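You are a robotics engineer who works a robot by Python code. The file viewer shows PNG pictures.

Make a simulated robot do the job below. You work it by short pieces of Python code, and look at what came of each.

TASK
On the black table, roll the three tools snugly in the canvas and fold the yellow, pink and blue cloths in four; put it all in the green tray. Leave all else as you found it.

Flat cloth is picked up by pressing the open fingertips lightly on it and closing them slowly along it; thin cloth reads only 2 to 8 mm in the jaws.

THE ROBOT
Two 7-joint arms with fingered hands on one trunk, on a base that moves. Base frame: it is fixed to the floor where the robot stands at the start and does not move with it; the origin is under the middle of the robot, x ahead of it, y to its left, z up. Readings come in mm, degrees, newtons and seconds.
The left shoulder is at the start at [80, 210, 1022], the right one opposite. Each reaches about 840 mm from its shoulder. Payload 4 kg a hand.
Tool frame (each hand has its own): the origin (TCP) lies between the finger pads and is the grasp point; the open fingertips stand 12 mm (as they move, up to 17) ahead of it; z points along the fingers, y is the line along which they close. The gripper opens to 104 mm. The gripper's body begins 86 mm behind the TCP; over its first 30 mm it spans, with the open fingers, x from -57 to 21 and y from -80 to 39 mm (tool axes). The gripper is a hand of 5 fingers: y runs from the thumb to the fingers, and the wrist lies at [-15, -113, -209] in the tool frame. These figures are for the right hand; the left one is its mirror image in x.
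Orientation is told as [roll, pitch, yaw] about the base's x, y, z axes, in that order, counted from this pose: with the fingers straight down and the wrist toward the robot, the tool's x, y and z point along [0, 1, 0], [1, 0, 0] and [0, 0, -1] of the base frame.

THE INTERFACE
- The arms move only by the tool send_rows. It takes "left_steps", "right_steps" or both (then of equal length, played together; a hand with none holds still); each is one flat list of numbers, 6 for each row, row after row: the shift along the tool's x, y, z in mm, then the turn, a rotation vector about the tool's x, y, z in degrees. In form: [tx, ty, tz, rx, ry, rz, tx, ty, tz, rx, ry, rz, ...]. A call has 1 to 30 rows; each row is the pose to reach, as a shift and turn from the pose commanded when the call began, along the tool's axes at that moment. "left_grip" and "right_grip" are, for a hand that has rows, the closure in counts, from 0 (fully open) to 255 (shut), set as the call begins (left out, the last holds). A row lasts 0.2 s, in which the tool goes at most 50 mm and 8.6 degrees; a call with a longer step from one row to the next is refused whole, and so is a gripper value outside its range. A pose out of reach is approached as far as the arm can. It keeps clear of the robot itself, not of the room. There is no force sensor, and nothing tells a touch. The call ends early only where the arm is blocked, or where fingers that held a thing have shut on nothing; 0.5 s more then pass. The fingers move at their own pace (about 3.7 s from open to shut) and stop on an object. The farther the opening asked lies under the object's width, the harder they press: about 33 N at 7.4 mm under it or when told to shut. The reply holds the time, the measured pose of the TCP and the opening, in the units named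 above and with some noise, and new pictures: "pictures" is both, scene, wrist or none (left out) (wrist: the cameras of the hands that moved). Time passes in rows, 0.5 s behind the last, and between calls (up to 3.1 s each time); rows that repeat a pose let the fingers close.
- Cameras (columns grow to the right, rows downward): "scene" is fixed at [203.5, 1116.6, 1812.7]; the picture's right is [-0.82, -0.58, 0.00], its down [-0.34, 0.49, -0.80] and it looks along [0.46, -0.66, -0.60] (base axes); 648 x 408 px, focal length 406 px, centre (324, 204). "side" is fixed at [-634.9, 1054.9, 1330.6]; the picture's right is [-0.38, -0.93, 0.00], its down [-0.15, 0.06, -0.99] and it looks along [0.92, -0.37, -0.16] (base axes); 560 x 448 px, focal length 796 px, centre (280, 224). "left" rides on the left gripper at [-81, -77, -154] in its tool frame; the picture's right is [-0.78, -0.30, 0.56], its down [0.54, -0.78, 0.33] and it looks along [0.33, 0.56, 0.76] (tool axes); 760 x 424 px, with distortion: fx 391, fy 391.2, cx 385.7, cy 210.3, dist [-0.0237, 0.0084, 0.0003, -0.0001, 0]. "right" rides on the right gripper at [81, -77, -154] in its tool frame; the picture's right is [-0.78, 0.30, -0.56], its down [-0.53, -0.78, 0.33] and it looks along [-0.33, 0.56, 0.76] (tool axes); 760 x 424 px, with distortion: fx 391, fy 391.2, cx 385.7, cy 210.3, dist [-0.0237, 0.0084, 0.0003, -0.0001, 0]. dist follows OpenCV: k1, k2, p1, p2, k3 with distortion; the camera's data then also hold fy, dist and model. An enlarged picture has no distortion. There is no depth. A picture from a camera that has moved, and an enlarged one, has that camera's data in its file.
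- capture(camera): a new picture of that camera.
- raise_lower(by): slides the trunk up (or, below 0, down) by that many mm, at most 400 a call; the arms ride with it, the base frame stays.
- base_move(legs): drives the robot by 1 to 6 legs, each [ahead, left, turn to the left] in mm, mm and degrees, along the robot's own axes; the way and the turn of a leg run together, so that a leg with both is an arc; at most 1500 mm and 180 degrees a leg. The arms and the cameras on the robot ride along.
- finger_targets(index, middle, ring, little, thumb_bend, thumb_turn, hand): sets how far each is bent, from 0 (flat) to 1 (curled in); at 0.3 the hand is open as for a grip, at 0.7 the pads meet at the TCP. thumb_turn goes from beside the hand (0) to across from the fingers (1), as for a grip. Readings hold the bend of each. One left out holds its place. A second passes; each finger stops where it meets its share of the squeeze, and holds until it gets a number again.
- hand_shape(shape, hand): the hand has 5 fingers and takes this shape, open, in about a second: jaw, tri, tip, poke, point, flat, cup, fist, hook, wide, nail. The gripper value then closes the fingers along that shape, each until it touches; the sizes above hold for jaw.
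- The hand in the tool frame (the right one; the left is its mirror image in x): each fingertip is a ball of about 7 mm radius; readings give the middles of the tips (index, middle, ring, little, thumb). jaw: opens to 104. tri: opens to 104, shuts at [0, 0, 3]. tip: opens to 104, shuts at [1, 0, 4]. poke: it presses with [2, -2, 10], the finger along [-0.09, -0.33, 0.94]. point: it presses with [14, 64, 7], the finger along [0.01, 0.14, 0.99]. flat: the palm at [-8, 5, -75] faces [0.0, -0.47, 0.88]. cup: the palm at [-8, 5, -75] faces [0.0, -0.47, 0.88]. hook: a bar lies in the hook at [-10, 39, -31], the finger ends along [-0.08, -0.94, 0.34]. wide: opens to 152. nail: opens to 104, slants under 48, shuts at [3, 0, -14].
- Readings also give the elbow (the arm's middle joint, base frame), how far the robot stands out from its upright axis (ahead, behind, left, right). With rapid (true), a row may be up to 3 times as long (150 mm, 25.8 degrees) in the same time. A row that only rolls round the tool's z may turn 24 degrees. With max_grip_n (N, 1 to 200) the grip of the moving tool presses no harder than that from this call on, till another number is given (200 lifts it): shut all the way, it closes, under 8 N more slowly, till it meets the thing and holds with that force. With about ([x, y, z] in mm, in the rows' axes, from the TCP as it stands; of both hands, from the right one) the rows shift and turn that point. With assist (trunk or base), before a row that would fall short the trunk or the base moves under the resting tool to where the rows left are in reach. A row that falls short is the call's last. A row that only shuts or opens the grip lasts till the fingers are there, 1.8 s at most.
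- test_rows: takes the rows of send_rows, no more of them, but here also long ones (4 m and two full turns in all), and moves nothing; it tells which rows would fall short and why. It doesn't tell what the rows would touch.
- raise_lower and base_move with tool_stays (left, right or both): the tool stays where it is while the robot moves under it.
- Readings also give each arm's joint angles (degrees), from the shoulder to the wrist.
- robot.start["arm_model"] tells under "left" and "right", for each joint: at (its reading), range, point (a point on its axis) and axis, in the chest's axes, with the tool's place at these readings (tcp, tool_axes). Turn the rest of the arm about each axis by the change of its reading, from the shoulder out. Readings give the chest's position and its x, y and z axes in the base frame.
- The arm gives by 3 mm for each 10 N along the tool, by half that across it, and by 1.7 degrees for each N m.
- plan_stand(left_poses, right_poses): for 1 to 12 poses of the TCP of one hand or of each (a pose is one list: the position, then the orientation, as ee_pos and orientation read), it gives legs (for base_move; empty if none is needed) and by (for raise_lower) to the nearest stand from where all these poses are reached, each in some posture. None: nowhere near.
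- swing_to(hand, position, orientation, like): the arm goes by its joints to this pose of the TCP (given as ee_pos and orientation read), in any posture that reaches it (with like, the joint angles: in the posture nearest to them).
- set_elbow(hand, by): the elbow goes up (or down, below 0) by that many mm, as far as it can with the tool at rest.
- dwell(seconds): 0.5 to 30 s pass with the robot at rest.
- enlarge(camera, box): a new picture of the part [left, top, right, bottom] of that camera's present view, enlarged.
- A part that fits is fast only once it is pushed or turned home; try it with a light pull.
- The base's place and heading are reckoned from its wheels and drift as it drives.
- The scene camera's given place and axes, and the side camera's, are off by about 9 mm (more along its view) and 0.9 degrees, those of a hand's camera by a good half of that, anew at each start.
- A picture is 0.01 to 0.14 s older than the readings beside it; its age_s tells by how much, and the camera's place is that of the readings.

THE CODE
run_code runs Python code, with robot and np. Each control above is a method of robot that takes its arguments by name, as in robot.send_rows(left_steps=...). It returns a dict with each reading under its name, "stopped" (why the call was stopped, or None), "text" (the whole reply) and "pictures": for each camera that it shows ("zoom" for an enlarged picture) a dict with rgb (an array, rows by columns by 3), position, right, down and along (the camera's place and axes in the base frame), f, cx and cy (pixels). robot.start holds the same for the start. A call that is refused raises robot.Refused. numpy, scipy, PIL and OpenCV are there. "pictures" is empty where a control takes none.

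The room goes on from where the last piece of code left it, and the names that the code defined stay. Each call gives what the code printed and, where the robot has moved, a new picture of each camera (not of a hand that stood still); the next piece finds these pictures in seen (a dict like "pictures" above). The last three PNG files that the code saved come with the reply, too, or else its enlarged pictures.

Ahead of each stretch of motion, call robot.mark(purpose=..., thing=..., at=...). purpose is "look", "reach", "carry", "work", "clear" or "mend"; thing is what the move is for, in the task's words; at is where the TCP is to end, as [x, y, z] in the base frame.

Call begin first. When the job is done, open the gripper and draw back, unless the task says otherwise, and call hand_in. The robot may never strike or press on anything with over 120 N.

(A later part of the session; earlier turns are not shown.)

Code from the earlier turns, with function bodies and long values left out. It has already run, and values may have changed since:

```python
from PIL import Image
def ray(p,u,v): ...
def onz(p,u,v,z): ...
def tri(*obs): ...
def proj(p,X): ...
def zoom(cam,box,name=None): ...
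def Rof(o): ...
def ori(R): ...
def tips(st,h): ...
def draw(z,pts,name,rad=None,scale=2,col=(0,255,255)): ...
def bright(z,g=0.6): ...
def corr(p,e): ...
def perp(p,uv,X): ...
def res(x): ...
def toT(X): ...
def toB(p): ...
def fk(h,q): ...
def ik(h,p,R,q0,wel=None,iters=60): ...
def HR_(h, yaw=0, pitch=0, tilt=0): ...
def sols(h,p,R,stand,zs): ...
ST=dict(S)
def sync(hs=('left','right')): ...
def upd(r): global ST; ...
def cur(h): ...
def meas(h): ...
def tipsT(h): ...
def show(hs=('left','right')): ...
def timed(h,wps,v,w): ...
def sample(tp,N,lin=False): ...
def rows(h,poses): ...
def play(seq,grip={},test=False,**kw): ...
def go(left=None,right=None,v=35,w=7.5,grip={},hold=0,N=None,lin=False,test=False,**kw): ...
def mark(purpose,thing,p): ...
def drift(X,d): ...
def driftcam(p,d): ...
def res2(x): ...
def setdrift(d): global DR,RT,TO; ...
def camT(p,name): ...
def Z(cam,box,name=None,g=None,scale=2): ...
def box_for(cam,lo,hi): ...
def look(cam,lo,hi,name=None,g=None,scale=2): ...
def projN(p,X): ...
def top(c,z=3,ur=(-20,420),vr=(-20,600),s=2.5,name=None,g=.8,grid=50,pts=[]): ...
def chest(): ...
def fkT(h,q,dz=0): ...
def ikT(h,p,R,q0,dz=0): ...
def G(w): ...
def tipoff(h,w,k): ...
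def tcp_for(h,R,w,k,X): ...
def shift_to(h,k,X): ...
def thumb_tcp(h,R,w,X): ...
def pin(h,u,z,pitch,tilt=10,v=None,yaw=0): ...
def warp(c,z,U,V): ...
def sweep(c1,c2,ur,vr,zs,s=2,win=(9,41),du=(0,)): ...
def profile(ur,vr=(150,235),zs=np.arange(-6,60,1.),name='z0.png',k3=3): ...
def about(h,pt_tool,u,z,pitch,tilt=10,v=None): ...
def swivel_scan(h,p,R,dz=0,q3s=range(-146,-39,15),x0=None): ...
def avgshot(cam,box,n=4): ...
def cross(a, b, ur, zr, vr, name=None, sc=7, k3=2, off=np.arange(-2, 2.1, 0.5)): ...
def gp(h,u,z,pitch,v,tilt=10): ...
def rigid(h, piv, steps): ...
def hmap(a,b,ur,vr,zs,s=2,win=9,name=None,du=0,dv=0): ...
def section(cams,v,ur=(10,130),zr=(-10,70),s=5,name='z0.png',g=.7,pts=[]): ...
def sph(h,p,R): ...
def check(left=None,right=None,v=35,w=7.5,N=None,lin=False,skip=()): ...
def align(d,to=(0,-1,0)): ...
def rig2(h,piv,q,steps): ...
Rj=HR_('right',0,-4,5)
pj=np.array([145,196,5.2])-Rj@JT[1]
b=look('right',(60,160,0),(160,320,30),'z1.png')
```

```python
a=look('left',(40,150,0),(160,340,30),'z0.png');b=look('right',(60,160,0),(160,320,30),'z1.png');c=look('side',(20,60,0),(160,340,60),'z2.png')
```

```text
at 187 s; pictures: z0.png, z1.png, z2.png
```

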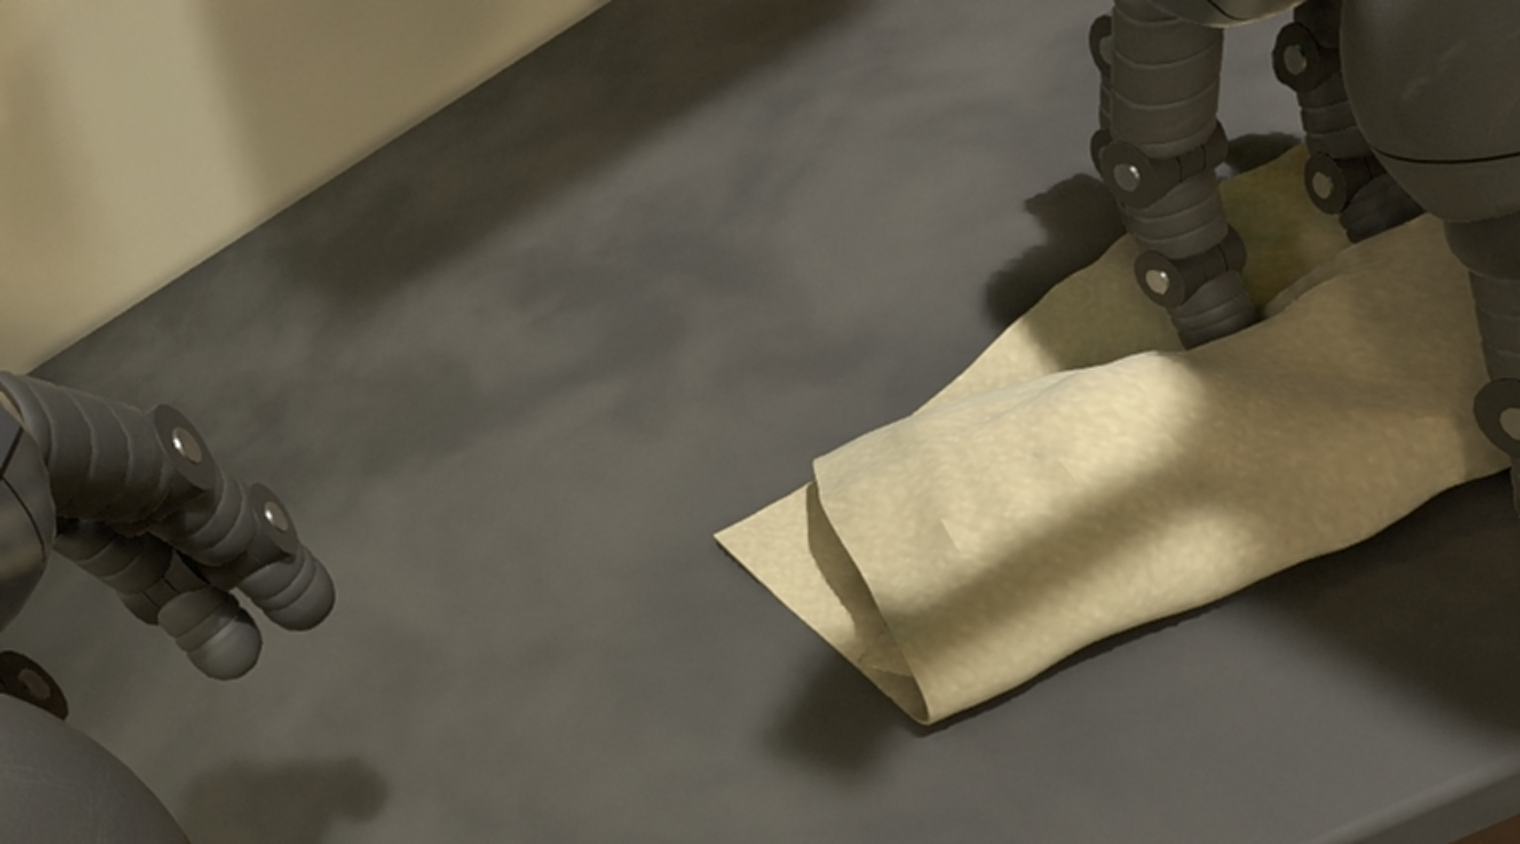

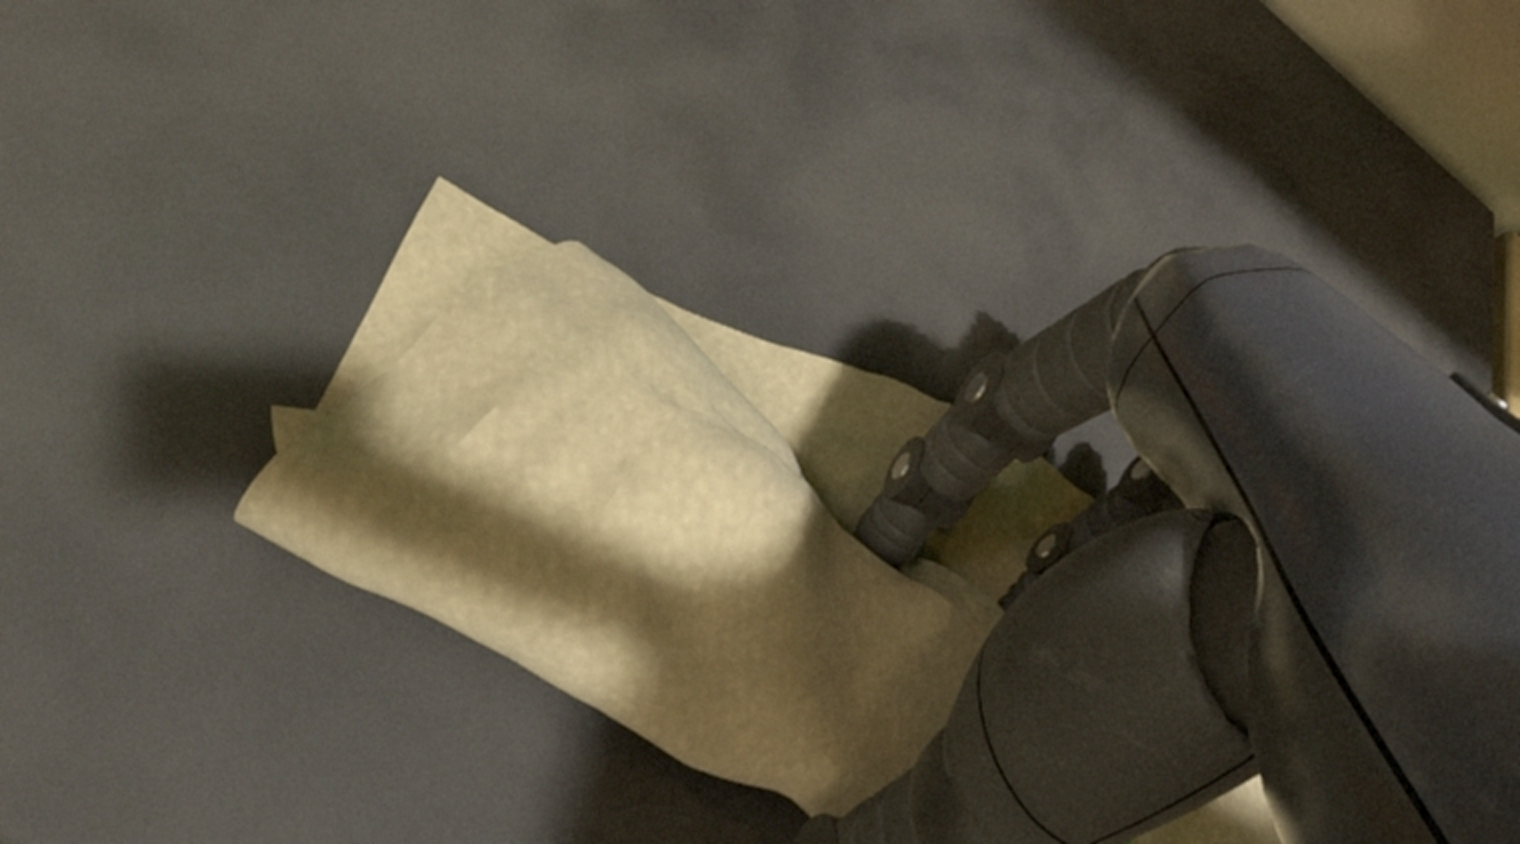

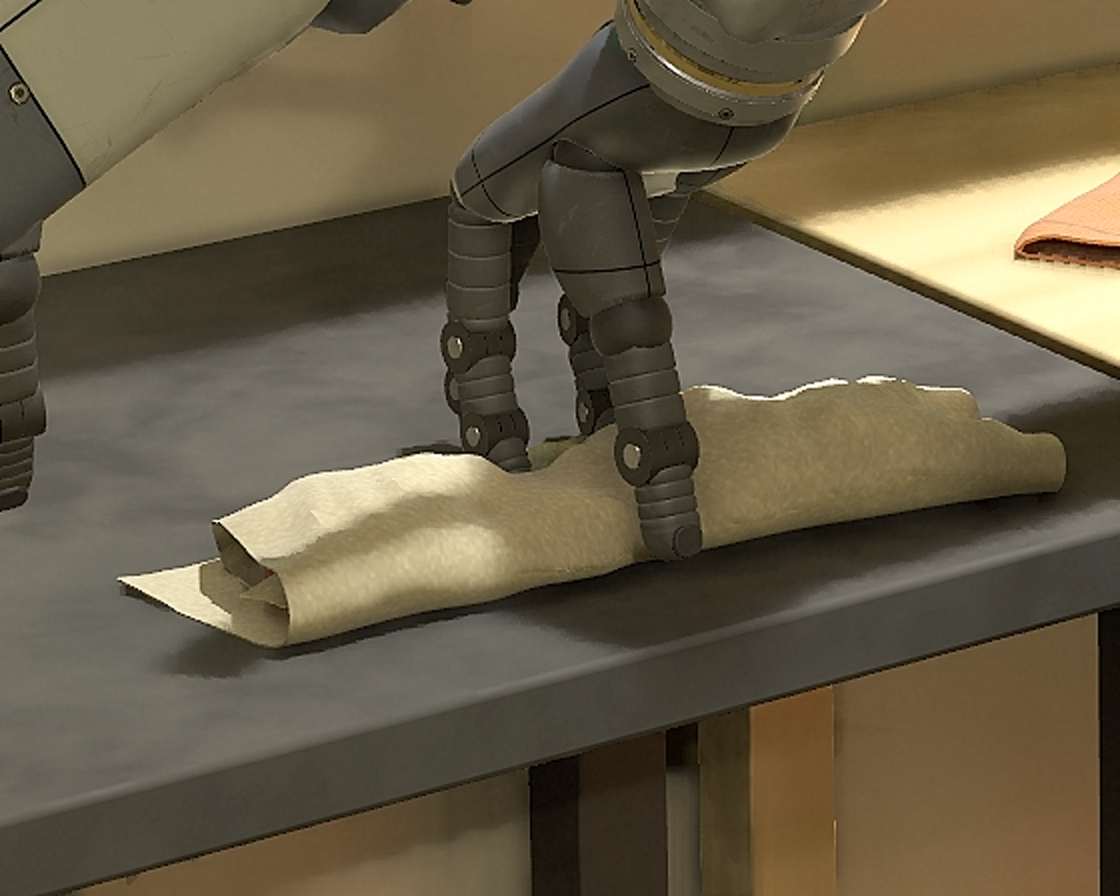

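```python
sc_=look('scene',(20,40,0),(160,340,40));b=look('right',(30,150,0),(160,340,30))
ts=[top(x,10,(10,165),(40,350),s=3.3,grid=20,g=.8) for x in(sc_,b)]
Image.fromarray(np.vstack(ts)).save('z0.png')
e=look('side',(45,295,0),(130,335,35),'z1.png',.5)
```

```text
at 187 s; pictures: z0.png, z1.png
```

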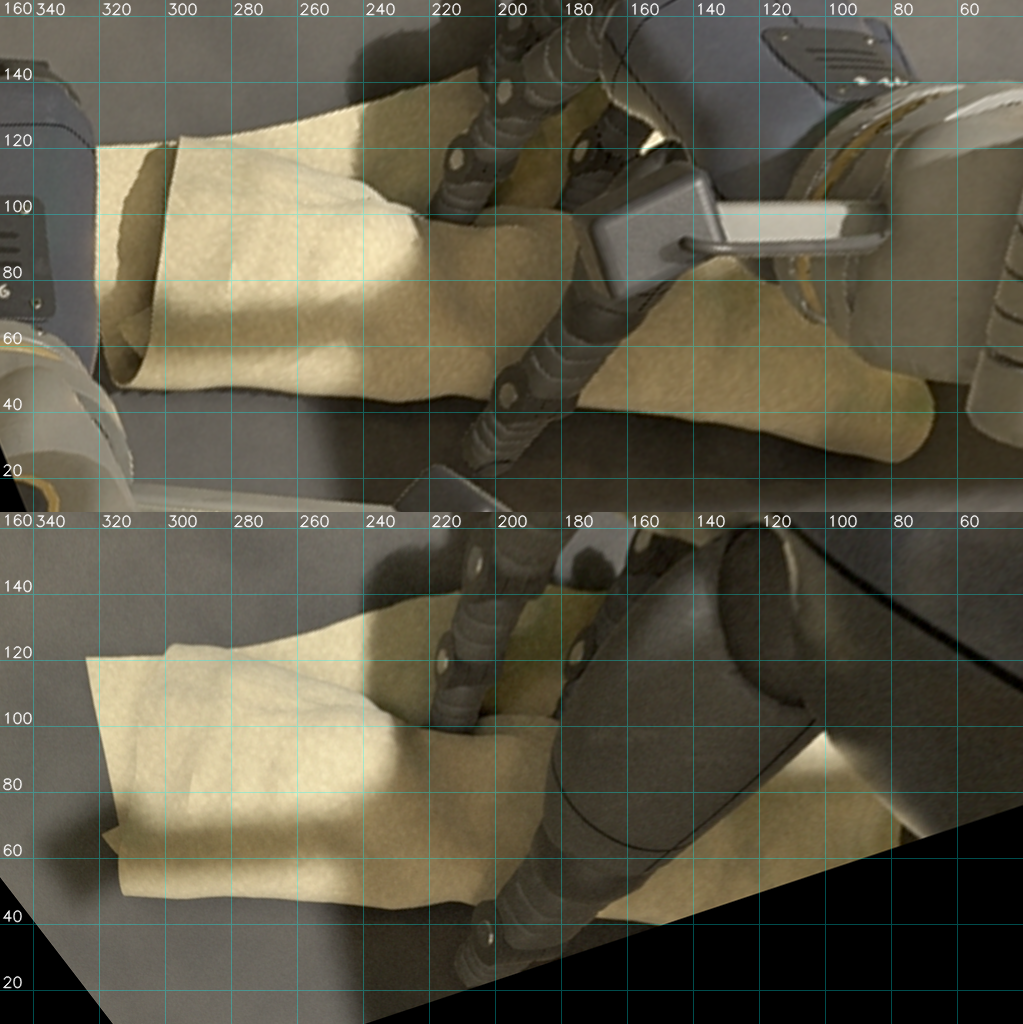

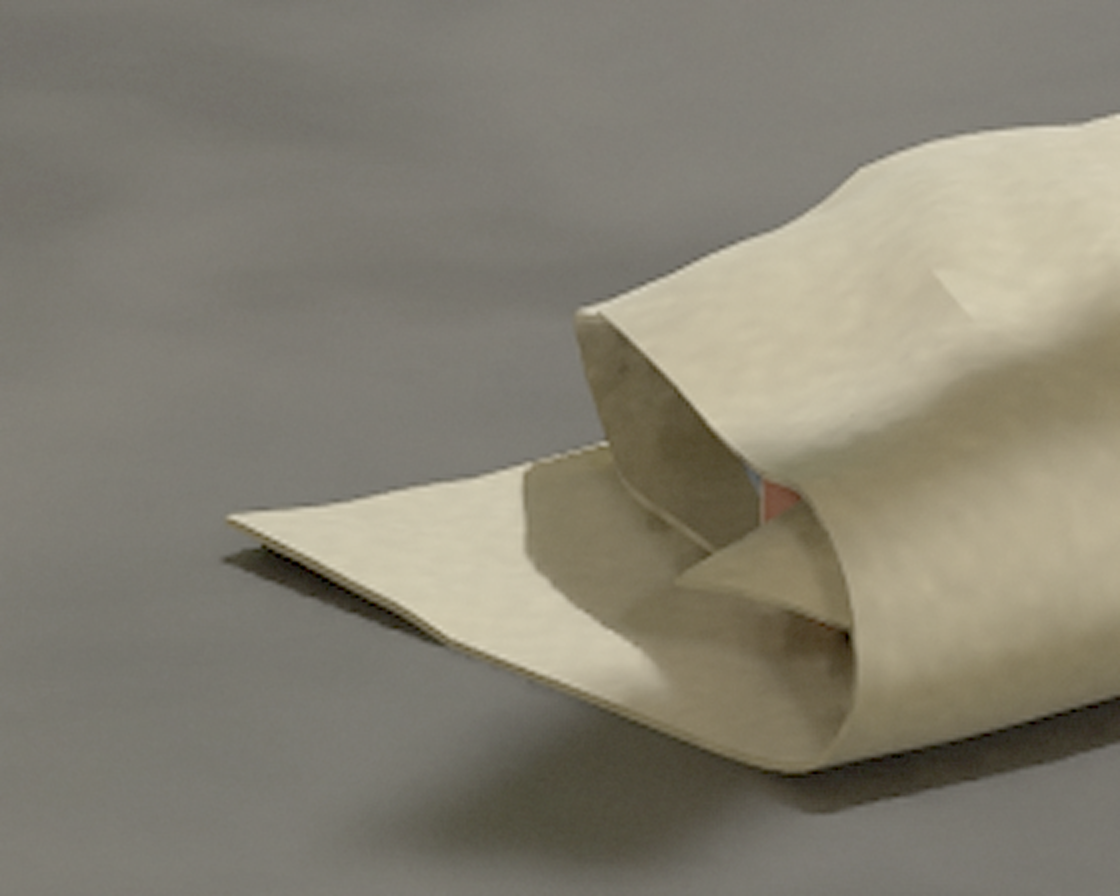

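```python
p0,_=cur('right')
go(right=[(p0+[0,0,5],Rj)],N=1)
upd(robot.finger_targets(hand='right',middle=0.6))
print(tipsT('right'),ST['right_bend'])
upd(robot.dwell(seconds=1.0))
show(('right',));print(tipsT('right'),ST['right_bend'],ST['right_fingertips'])
b=look('right',(60,160,0),(160,320,30),'z1.png')
```

```text
[[ 88.6 212.2  18. ]
 [121.8 195.    9.1]
 [ 89.9 179.9  18.7]
 [144.9 160.7  29.3]
 [ 27.3 205.6  20.4]] [0.72, 0.47, 0.72, 0.31, 0.33, 0.97]
right t 190.3 pos [ 86.2 206.4  18.4] err [-0.5  0.3 -1. ] rot err [-0.2  0.1  0.3] open 47.4 elbow [  10. -122.  290.] q [  20.   79. -106.  107.   40.  -77.  100.]
[[ 88.6 212.2  18. ]
 [105.9 195.4  11.6]
 [ 89.9 179.9  18.7]
 [144.9 160.7  29.3]
 [ 27.3 205.6  20.4]] [0.72, 0.6, 0.72, 0.31, 0.34, 0.97] [[5.8, 2.4, 0.7], [-11.5, 20.0, 4.4], [-26.4, 3.5, -2.8], [-44.6, 57.5, -18.8], [-0.7, -58.9, 2.2]]
at 190 s; pictures: scene, right, side, z1.png
```

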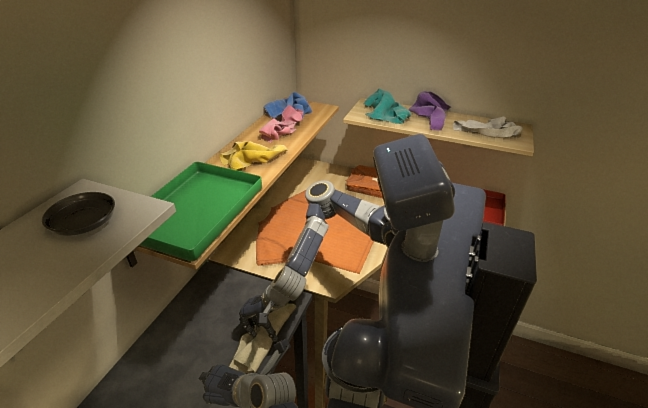

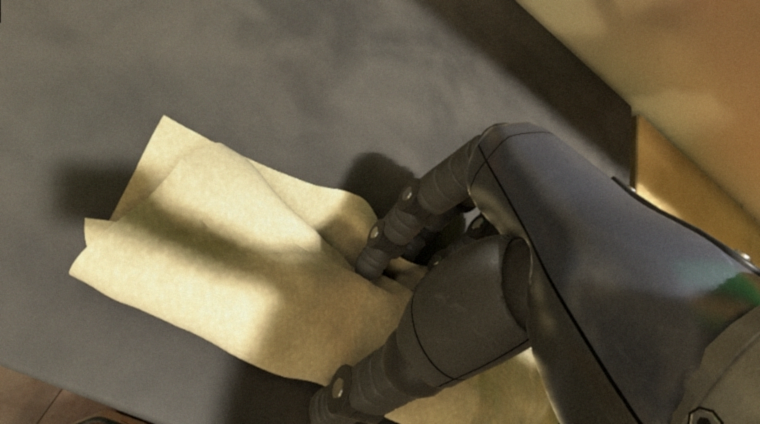

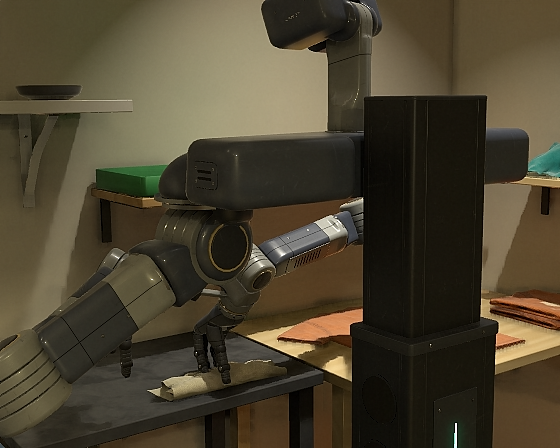

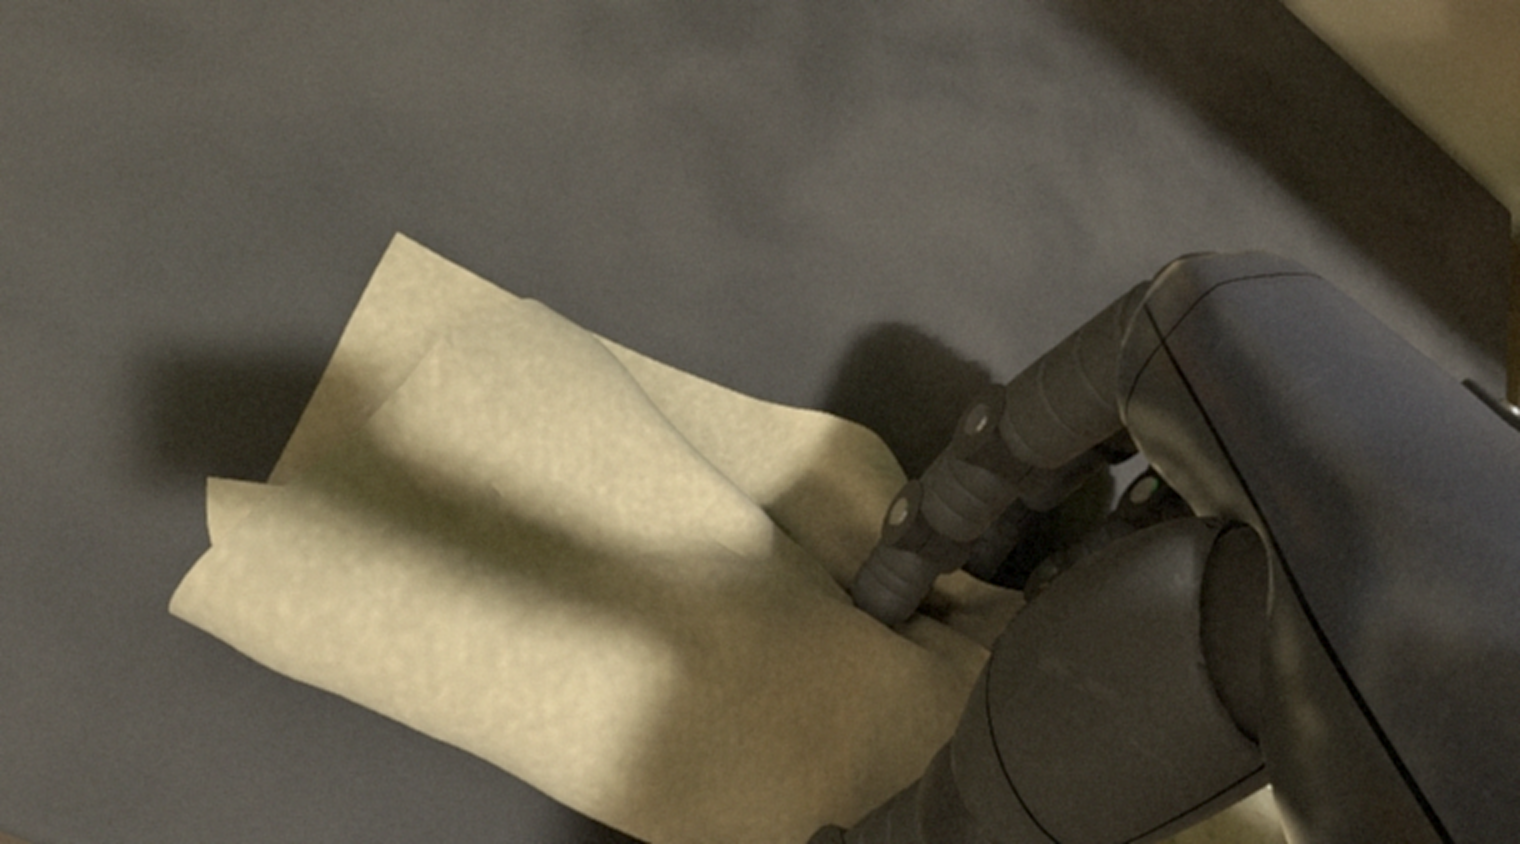

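```python
sc_=look('scene',(0,40,0),(160,340,40));a=look('left',(20,150,0),(160,340,30),'z1.png');c=look('side',(0,60,0),(160,340,60),'z2.png')
ts=[top(x,10,(0,155),(40,350),s=3.3,grid=20,g=.7) for x in(sc_,b)]
Image.fromarray(np.vstack(ts)).save('z0.png')
```

```text
at 191 s; pictures: z1.png, z2.png, z0.png
```

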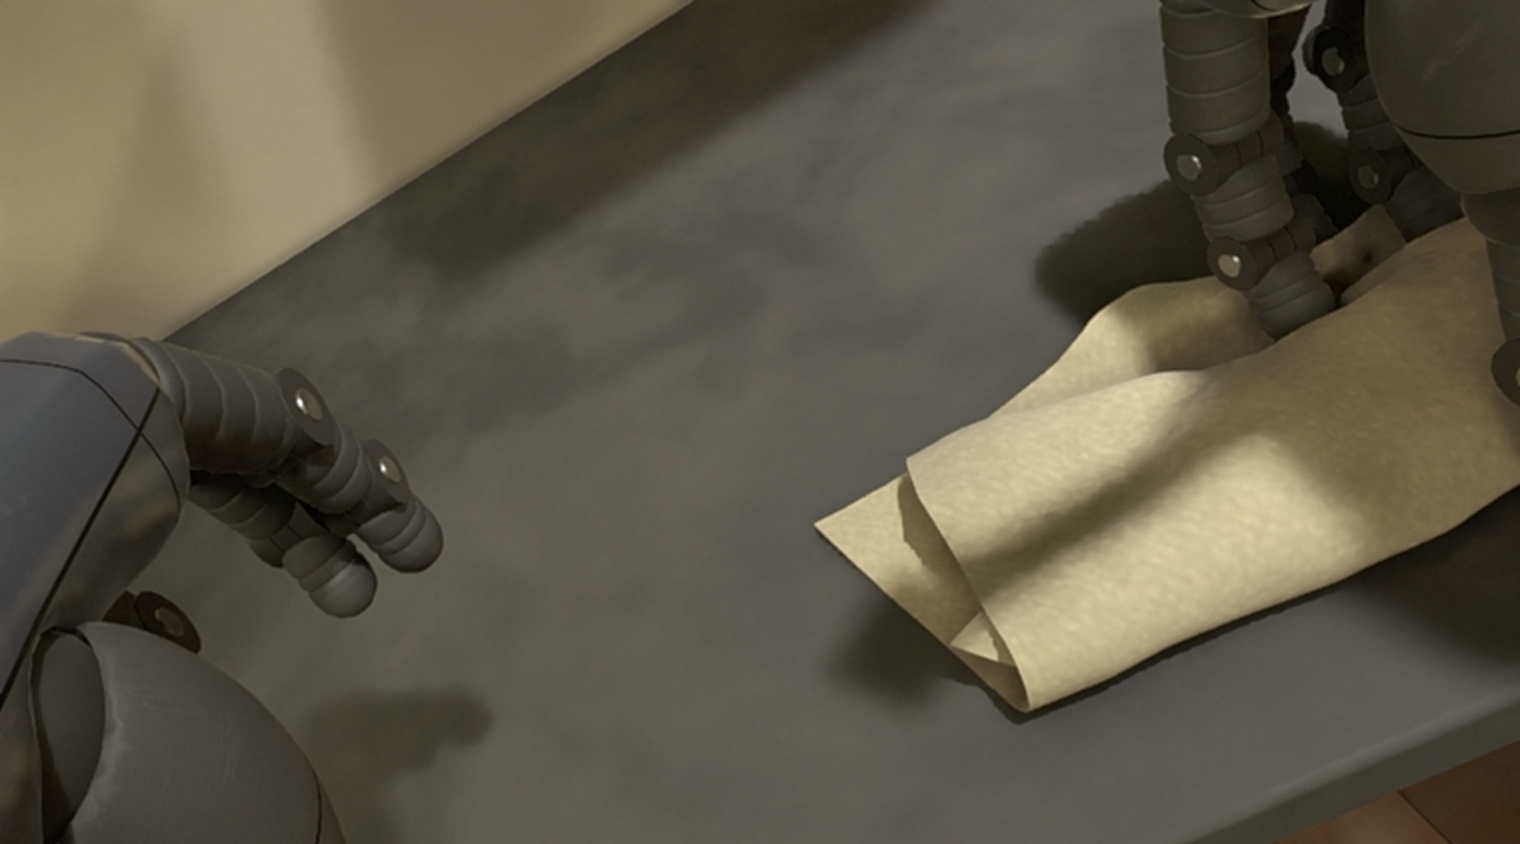

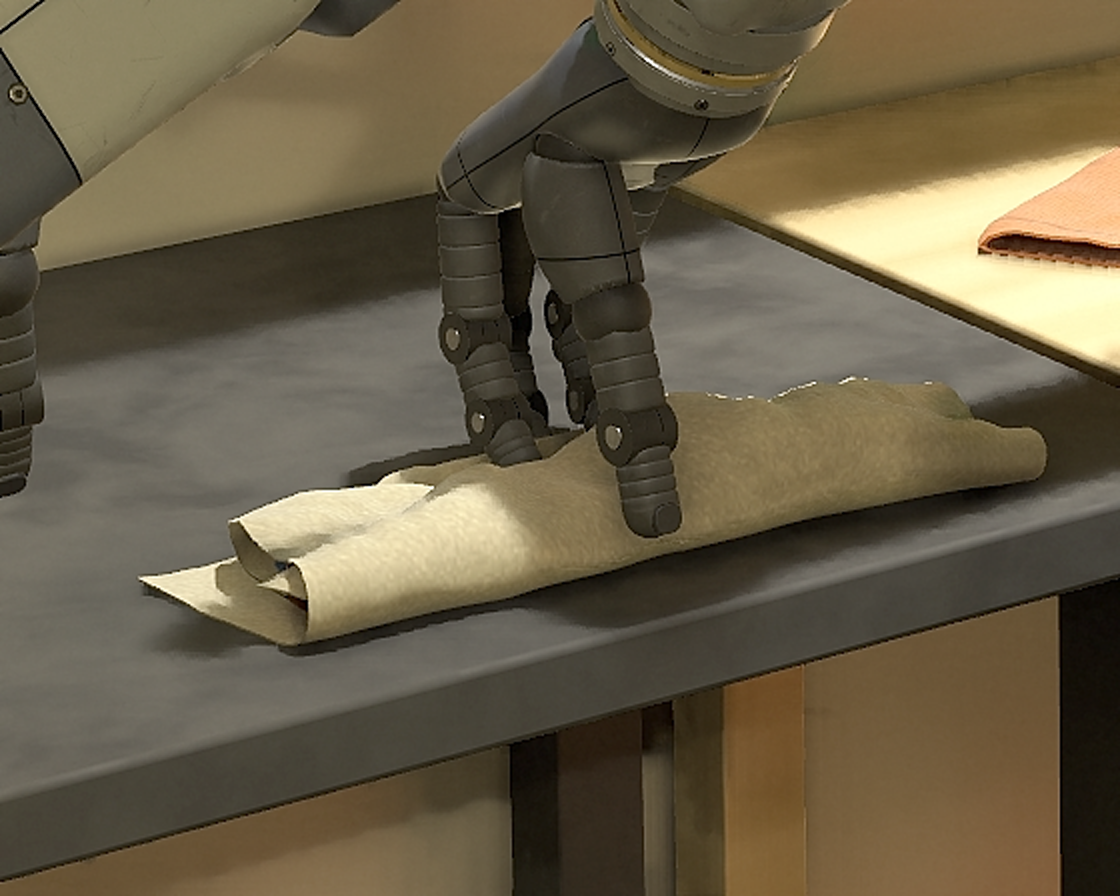

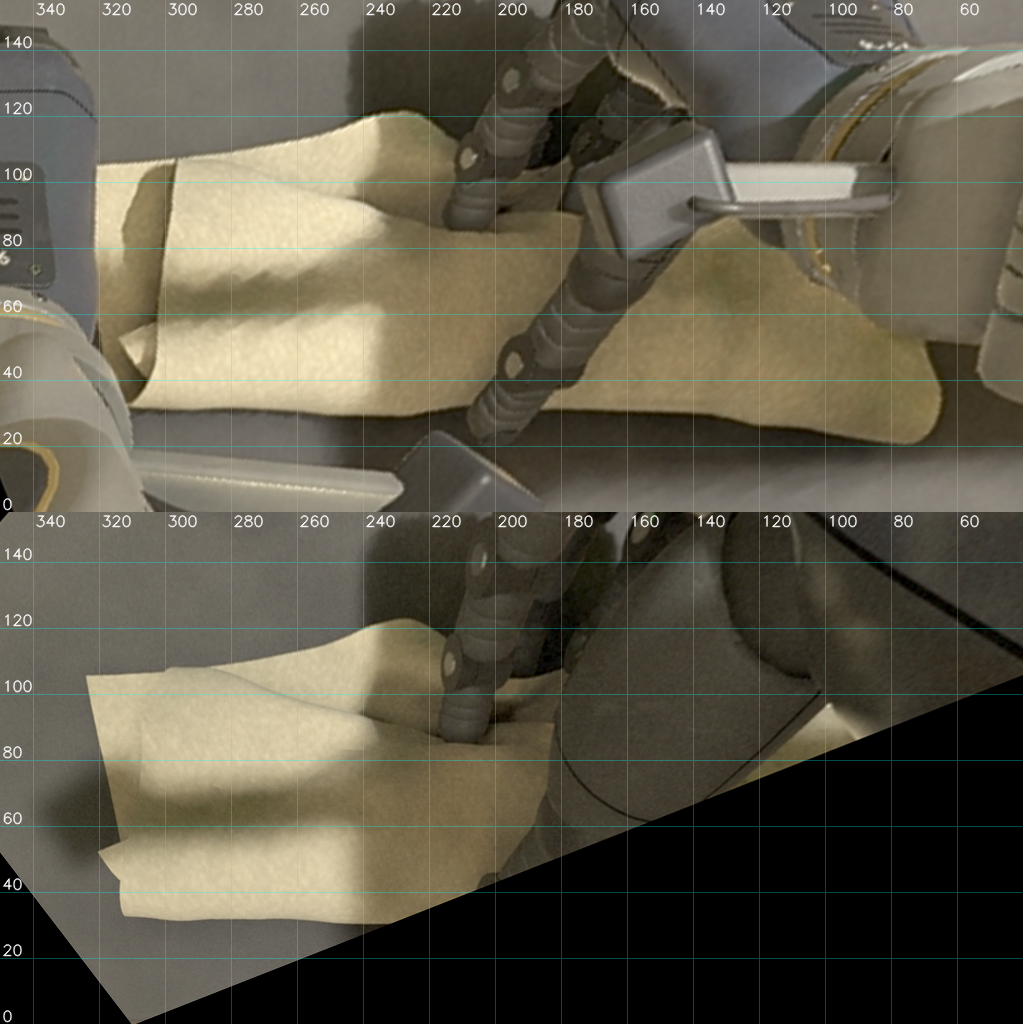

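```python
p0,_=cur('right')
mark('mend','canvas tail end',p0+[8,0,17])
Rj2=HR_('right',0,0,5)
go(right=[(p0+[5,0,4],Rj,6),(p0+[8,0,17],Rj2,8)])
show(('right',));print(tipsT('right'))
b=look('right',(60,160,0),(160,260,30),'z1.png',.6);a=look('left',(20,150,0),(160,340,30),'z2.png')
sc_=look('scene',(0,40,0),(160,340,40))
ts=[top(x,6,(0,155),(40,350),s=3.3,grid=20,g=.7) for x in(sc_,b)]
Image.fromarray(np.vstack(ts)).save('z0.png')
```

```text
right t 191.6 pos [ 94.2 206.8  35.7] err [-0.6  0.7 -0.7] rot err [-0.1  0.2  0.3] open 47.2 elbow [  10. -122.  296.] q [  20.   80. -105.  109.   38.  -78.  101.]
[[ 96.  212.9  35.5]
 [114.2 195.8  30.3]
 [ 97.8 180.3  36.2]
 [152.  161.1  50.4]
 [ 35.3 206.   33.7]]
at 192 s; pictures: scene, right, side, z1.png, z2.png, z0.png
```

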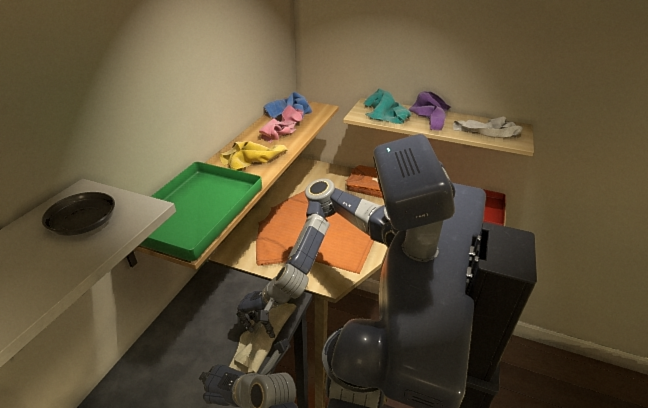

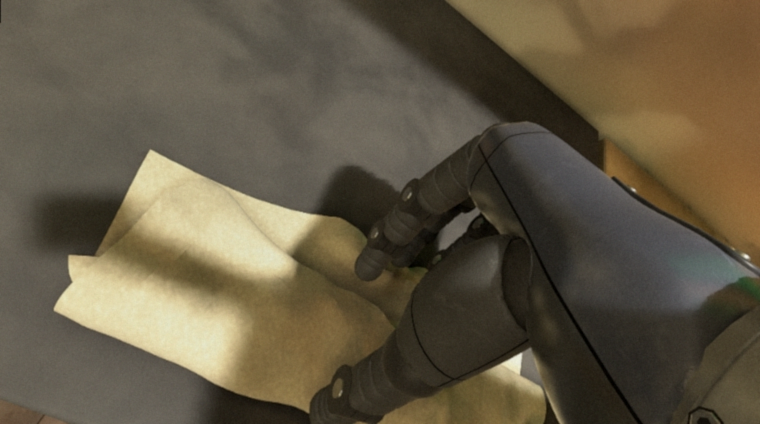

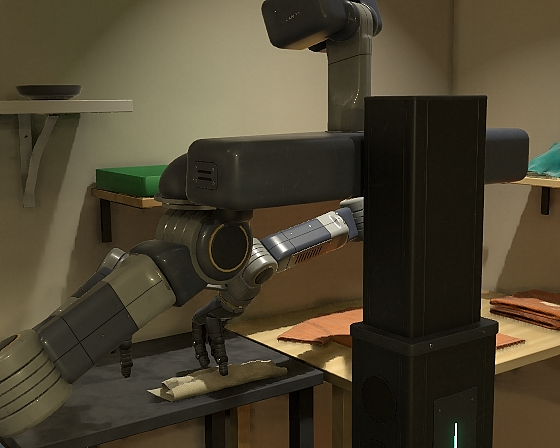

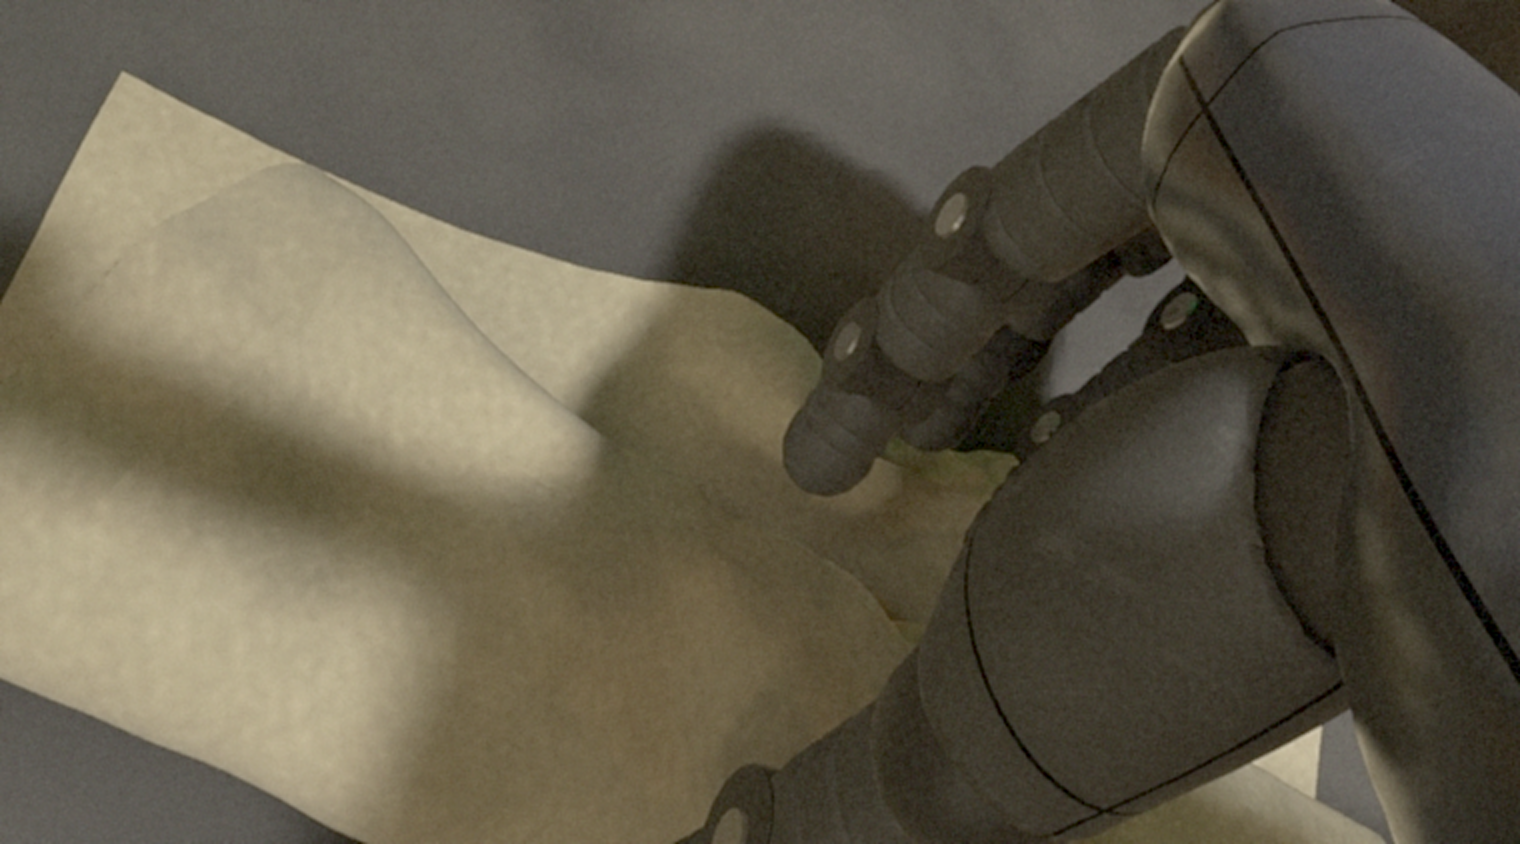

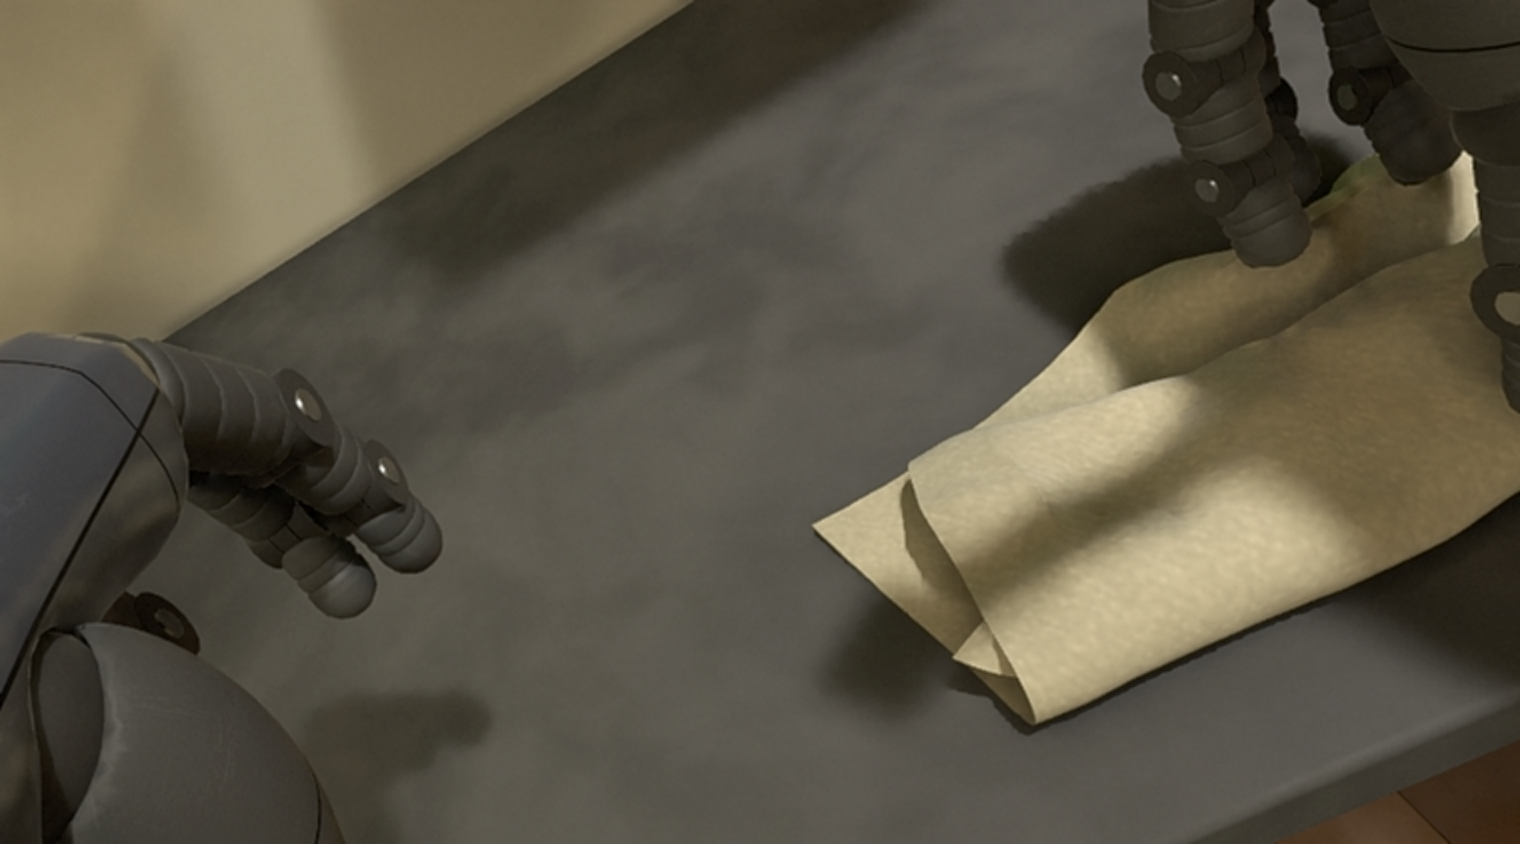

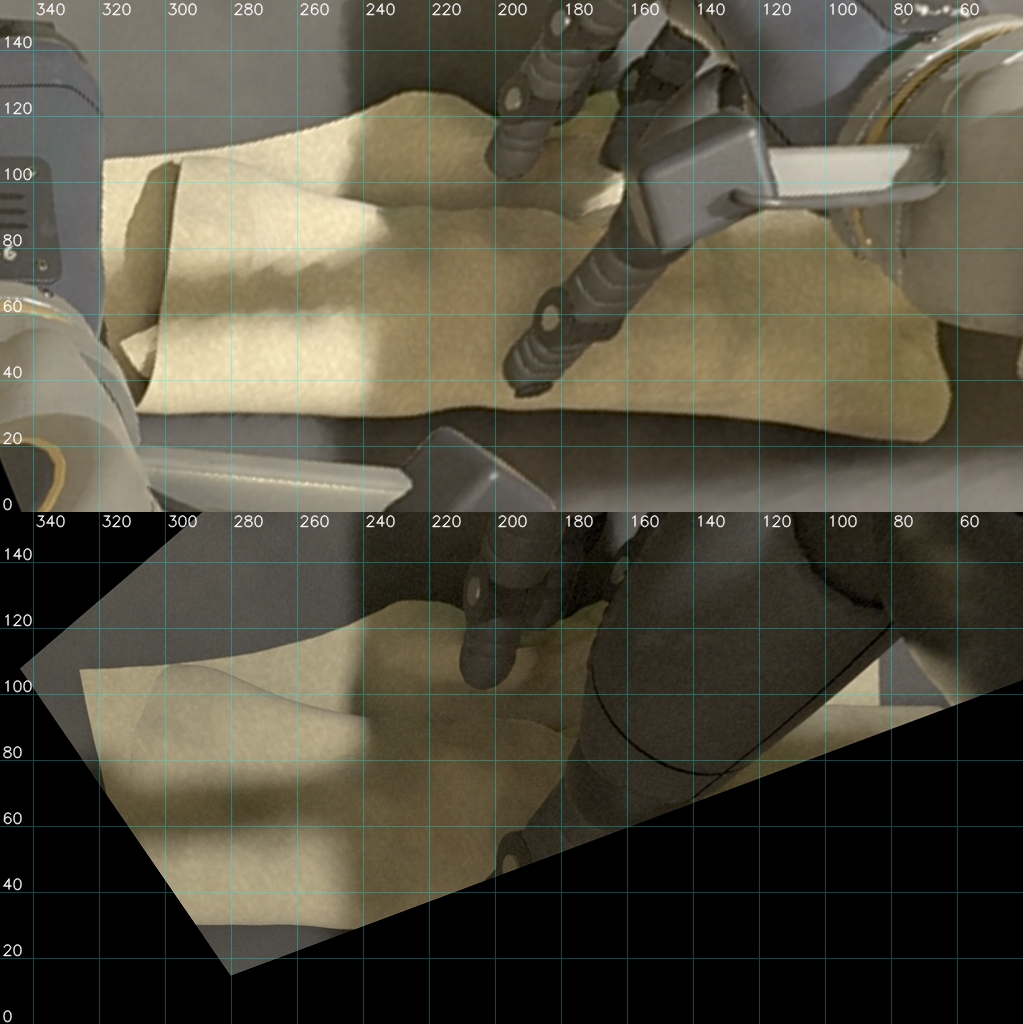

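```python
Rj3=HR_('right',0,-1.5,6)
tm=np.array(ST['right_fingertips'])[1]
pq=np.array([108.5,198,5.6])-Rj3@tm;print(pq,(pq+np.array(ST['right_fingertips'])@Rj3.T).round(1))
mark('work','canvas tail end',pq)
go(right=[(pq+[3,0,8],Rj3,10),(pq,Rj3,5)])
show(('right',));print(tipsT('right'))
b=look('right',(60,160,0),(160,260,30),'z1.png',.6)
```

```text
[ 88.7 209.   11.7] [[ 90.6 215.   11.6]
 [108.5 198.    5.6]
 [ 92.2 182.4  11.6]
 [146.5 162.7  24.2]
 [ 29.7 208.5  11. ]]
right t 192.8 pos [ 89.8 209.1  13.5] err [1.1 0.1 1.8] rot err [-0.2 -0.2  0.3] open 47.2 elbow [   9. -121.  285.] q [  20.   78. -108.  107.   35.  -76.  103.]
[[ 91.7 215.2  13.4]
 [108.3 199.1   8.4]
 [ 93.4 182.6  13.5]
 [147.8 163.1  26.4]
 [ 30.  209.5  14.2]]
at 193 s; pictures: scene, right, side, z1.png
```

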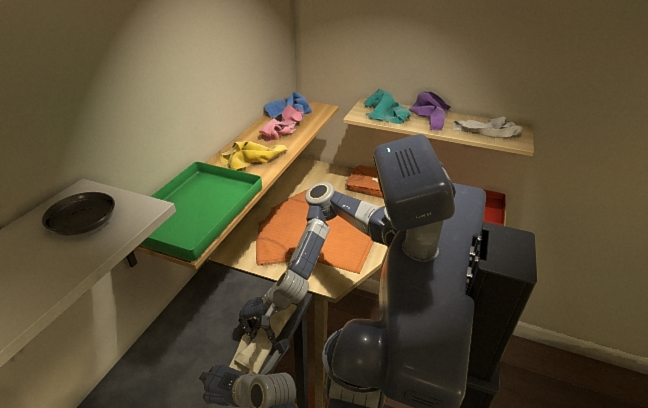

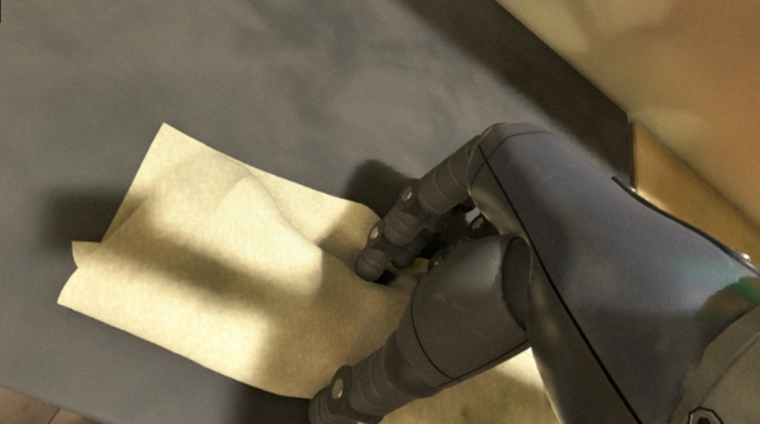

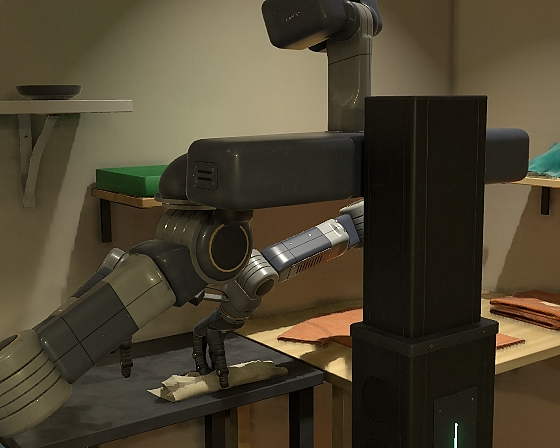

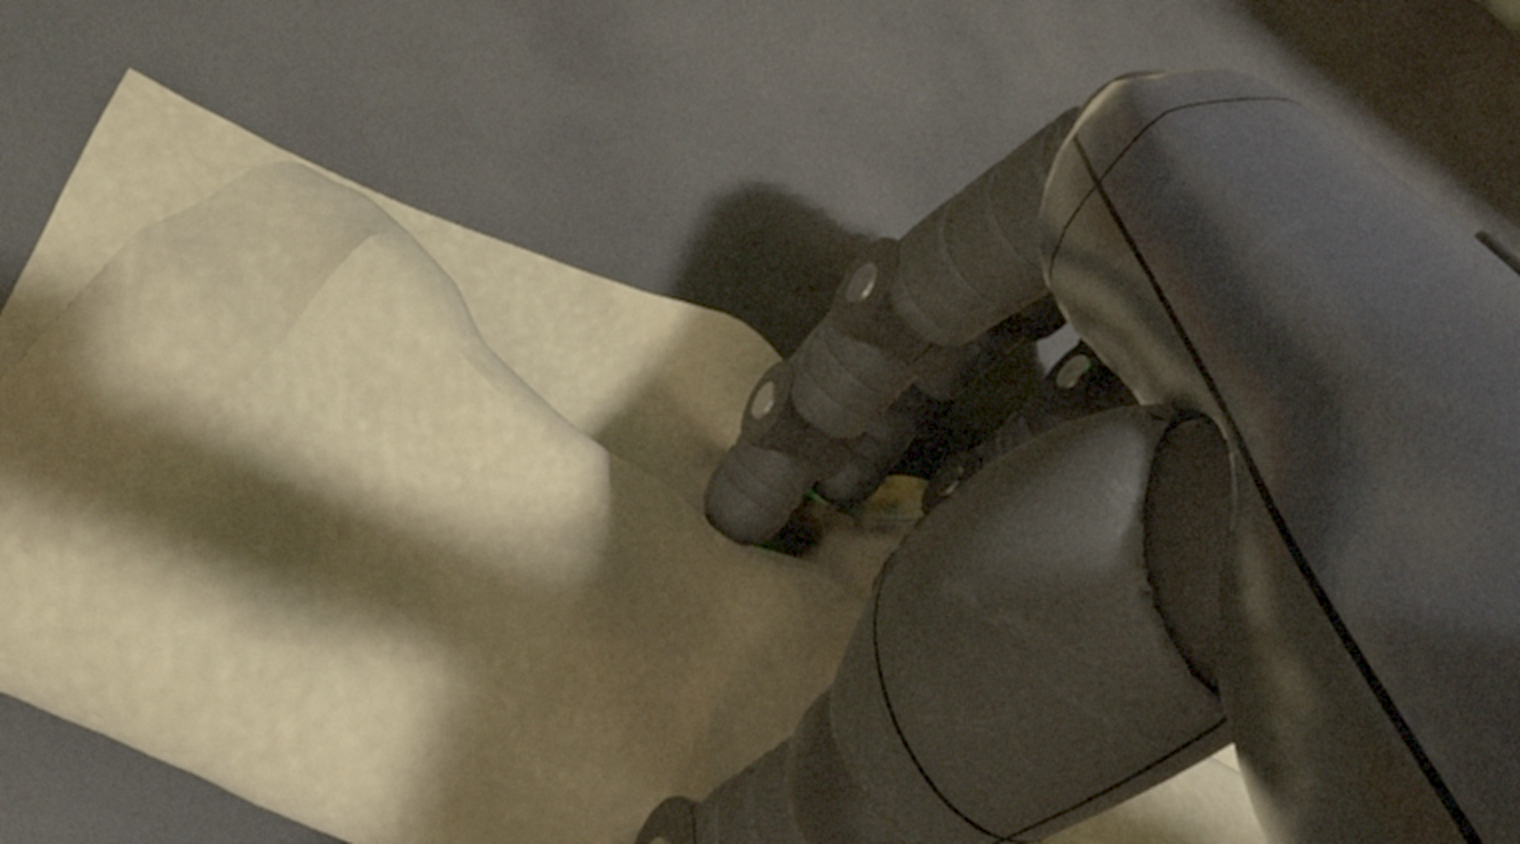

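```python
upd(robot.finger_targets(hand='right',middle=0.27))
print(tipsT('right'),ST['right_bend'])
upd(robot.dwell(seconds=1.2))
show(('right',));print(tipsT('right'),ST['right_bend'])
b=look('right',(40,160,0),(160,320,30),'z1.png',.6);c=look('side',(0,60,0),(160,340,60),'z2.png')
sc_=look('scene',(0,40,0),(160,340,40))
ts=[top(x,8,(0,165),(40,350),s=3.3,grid=20,g=.7) for x in(sc_,b)]
Image.fromarray(np.vstack(ts)).save('z0.png')
```

```text
[[ 90.1 215.3  13.4]
 [110.1 200.4   8.4]
 [ 91.9 182.8  13.5]
 [146.3 163.3  26.3]
 [ 27.9 209.3  13.1]] [0.72, 0.59, 0.72, 0.31, 0.34, 0.97]
right t 195.3 pos [ 88.5 209.1  13.5] err [-0.2  0.2  1.8] rot err [-0.3 -0.1  0.3] open 47.2 elbow [   9. -121.  285.] q [  20.   78. -108.  107.   35.  -76.  103.]
[[ 90.3 215.2  13.4]
 [113.4 199.7   8.3]
 [ 92.1 182.6  13.6]
 [146.5 163.2  26.4]
 [ 28.  209.1  13.1]] [0.72, 0.57, 0.72, 0.31, 0.34, 0.97]
at 195 s; pictures: scene, side, z1.png, z2.png, z0.png
```

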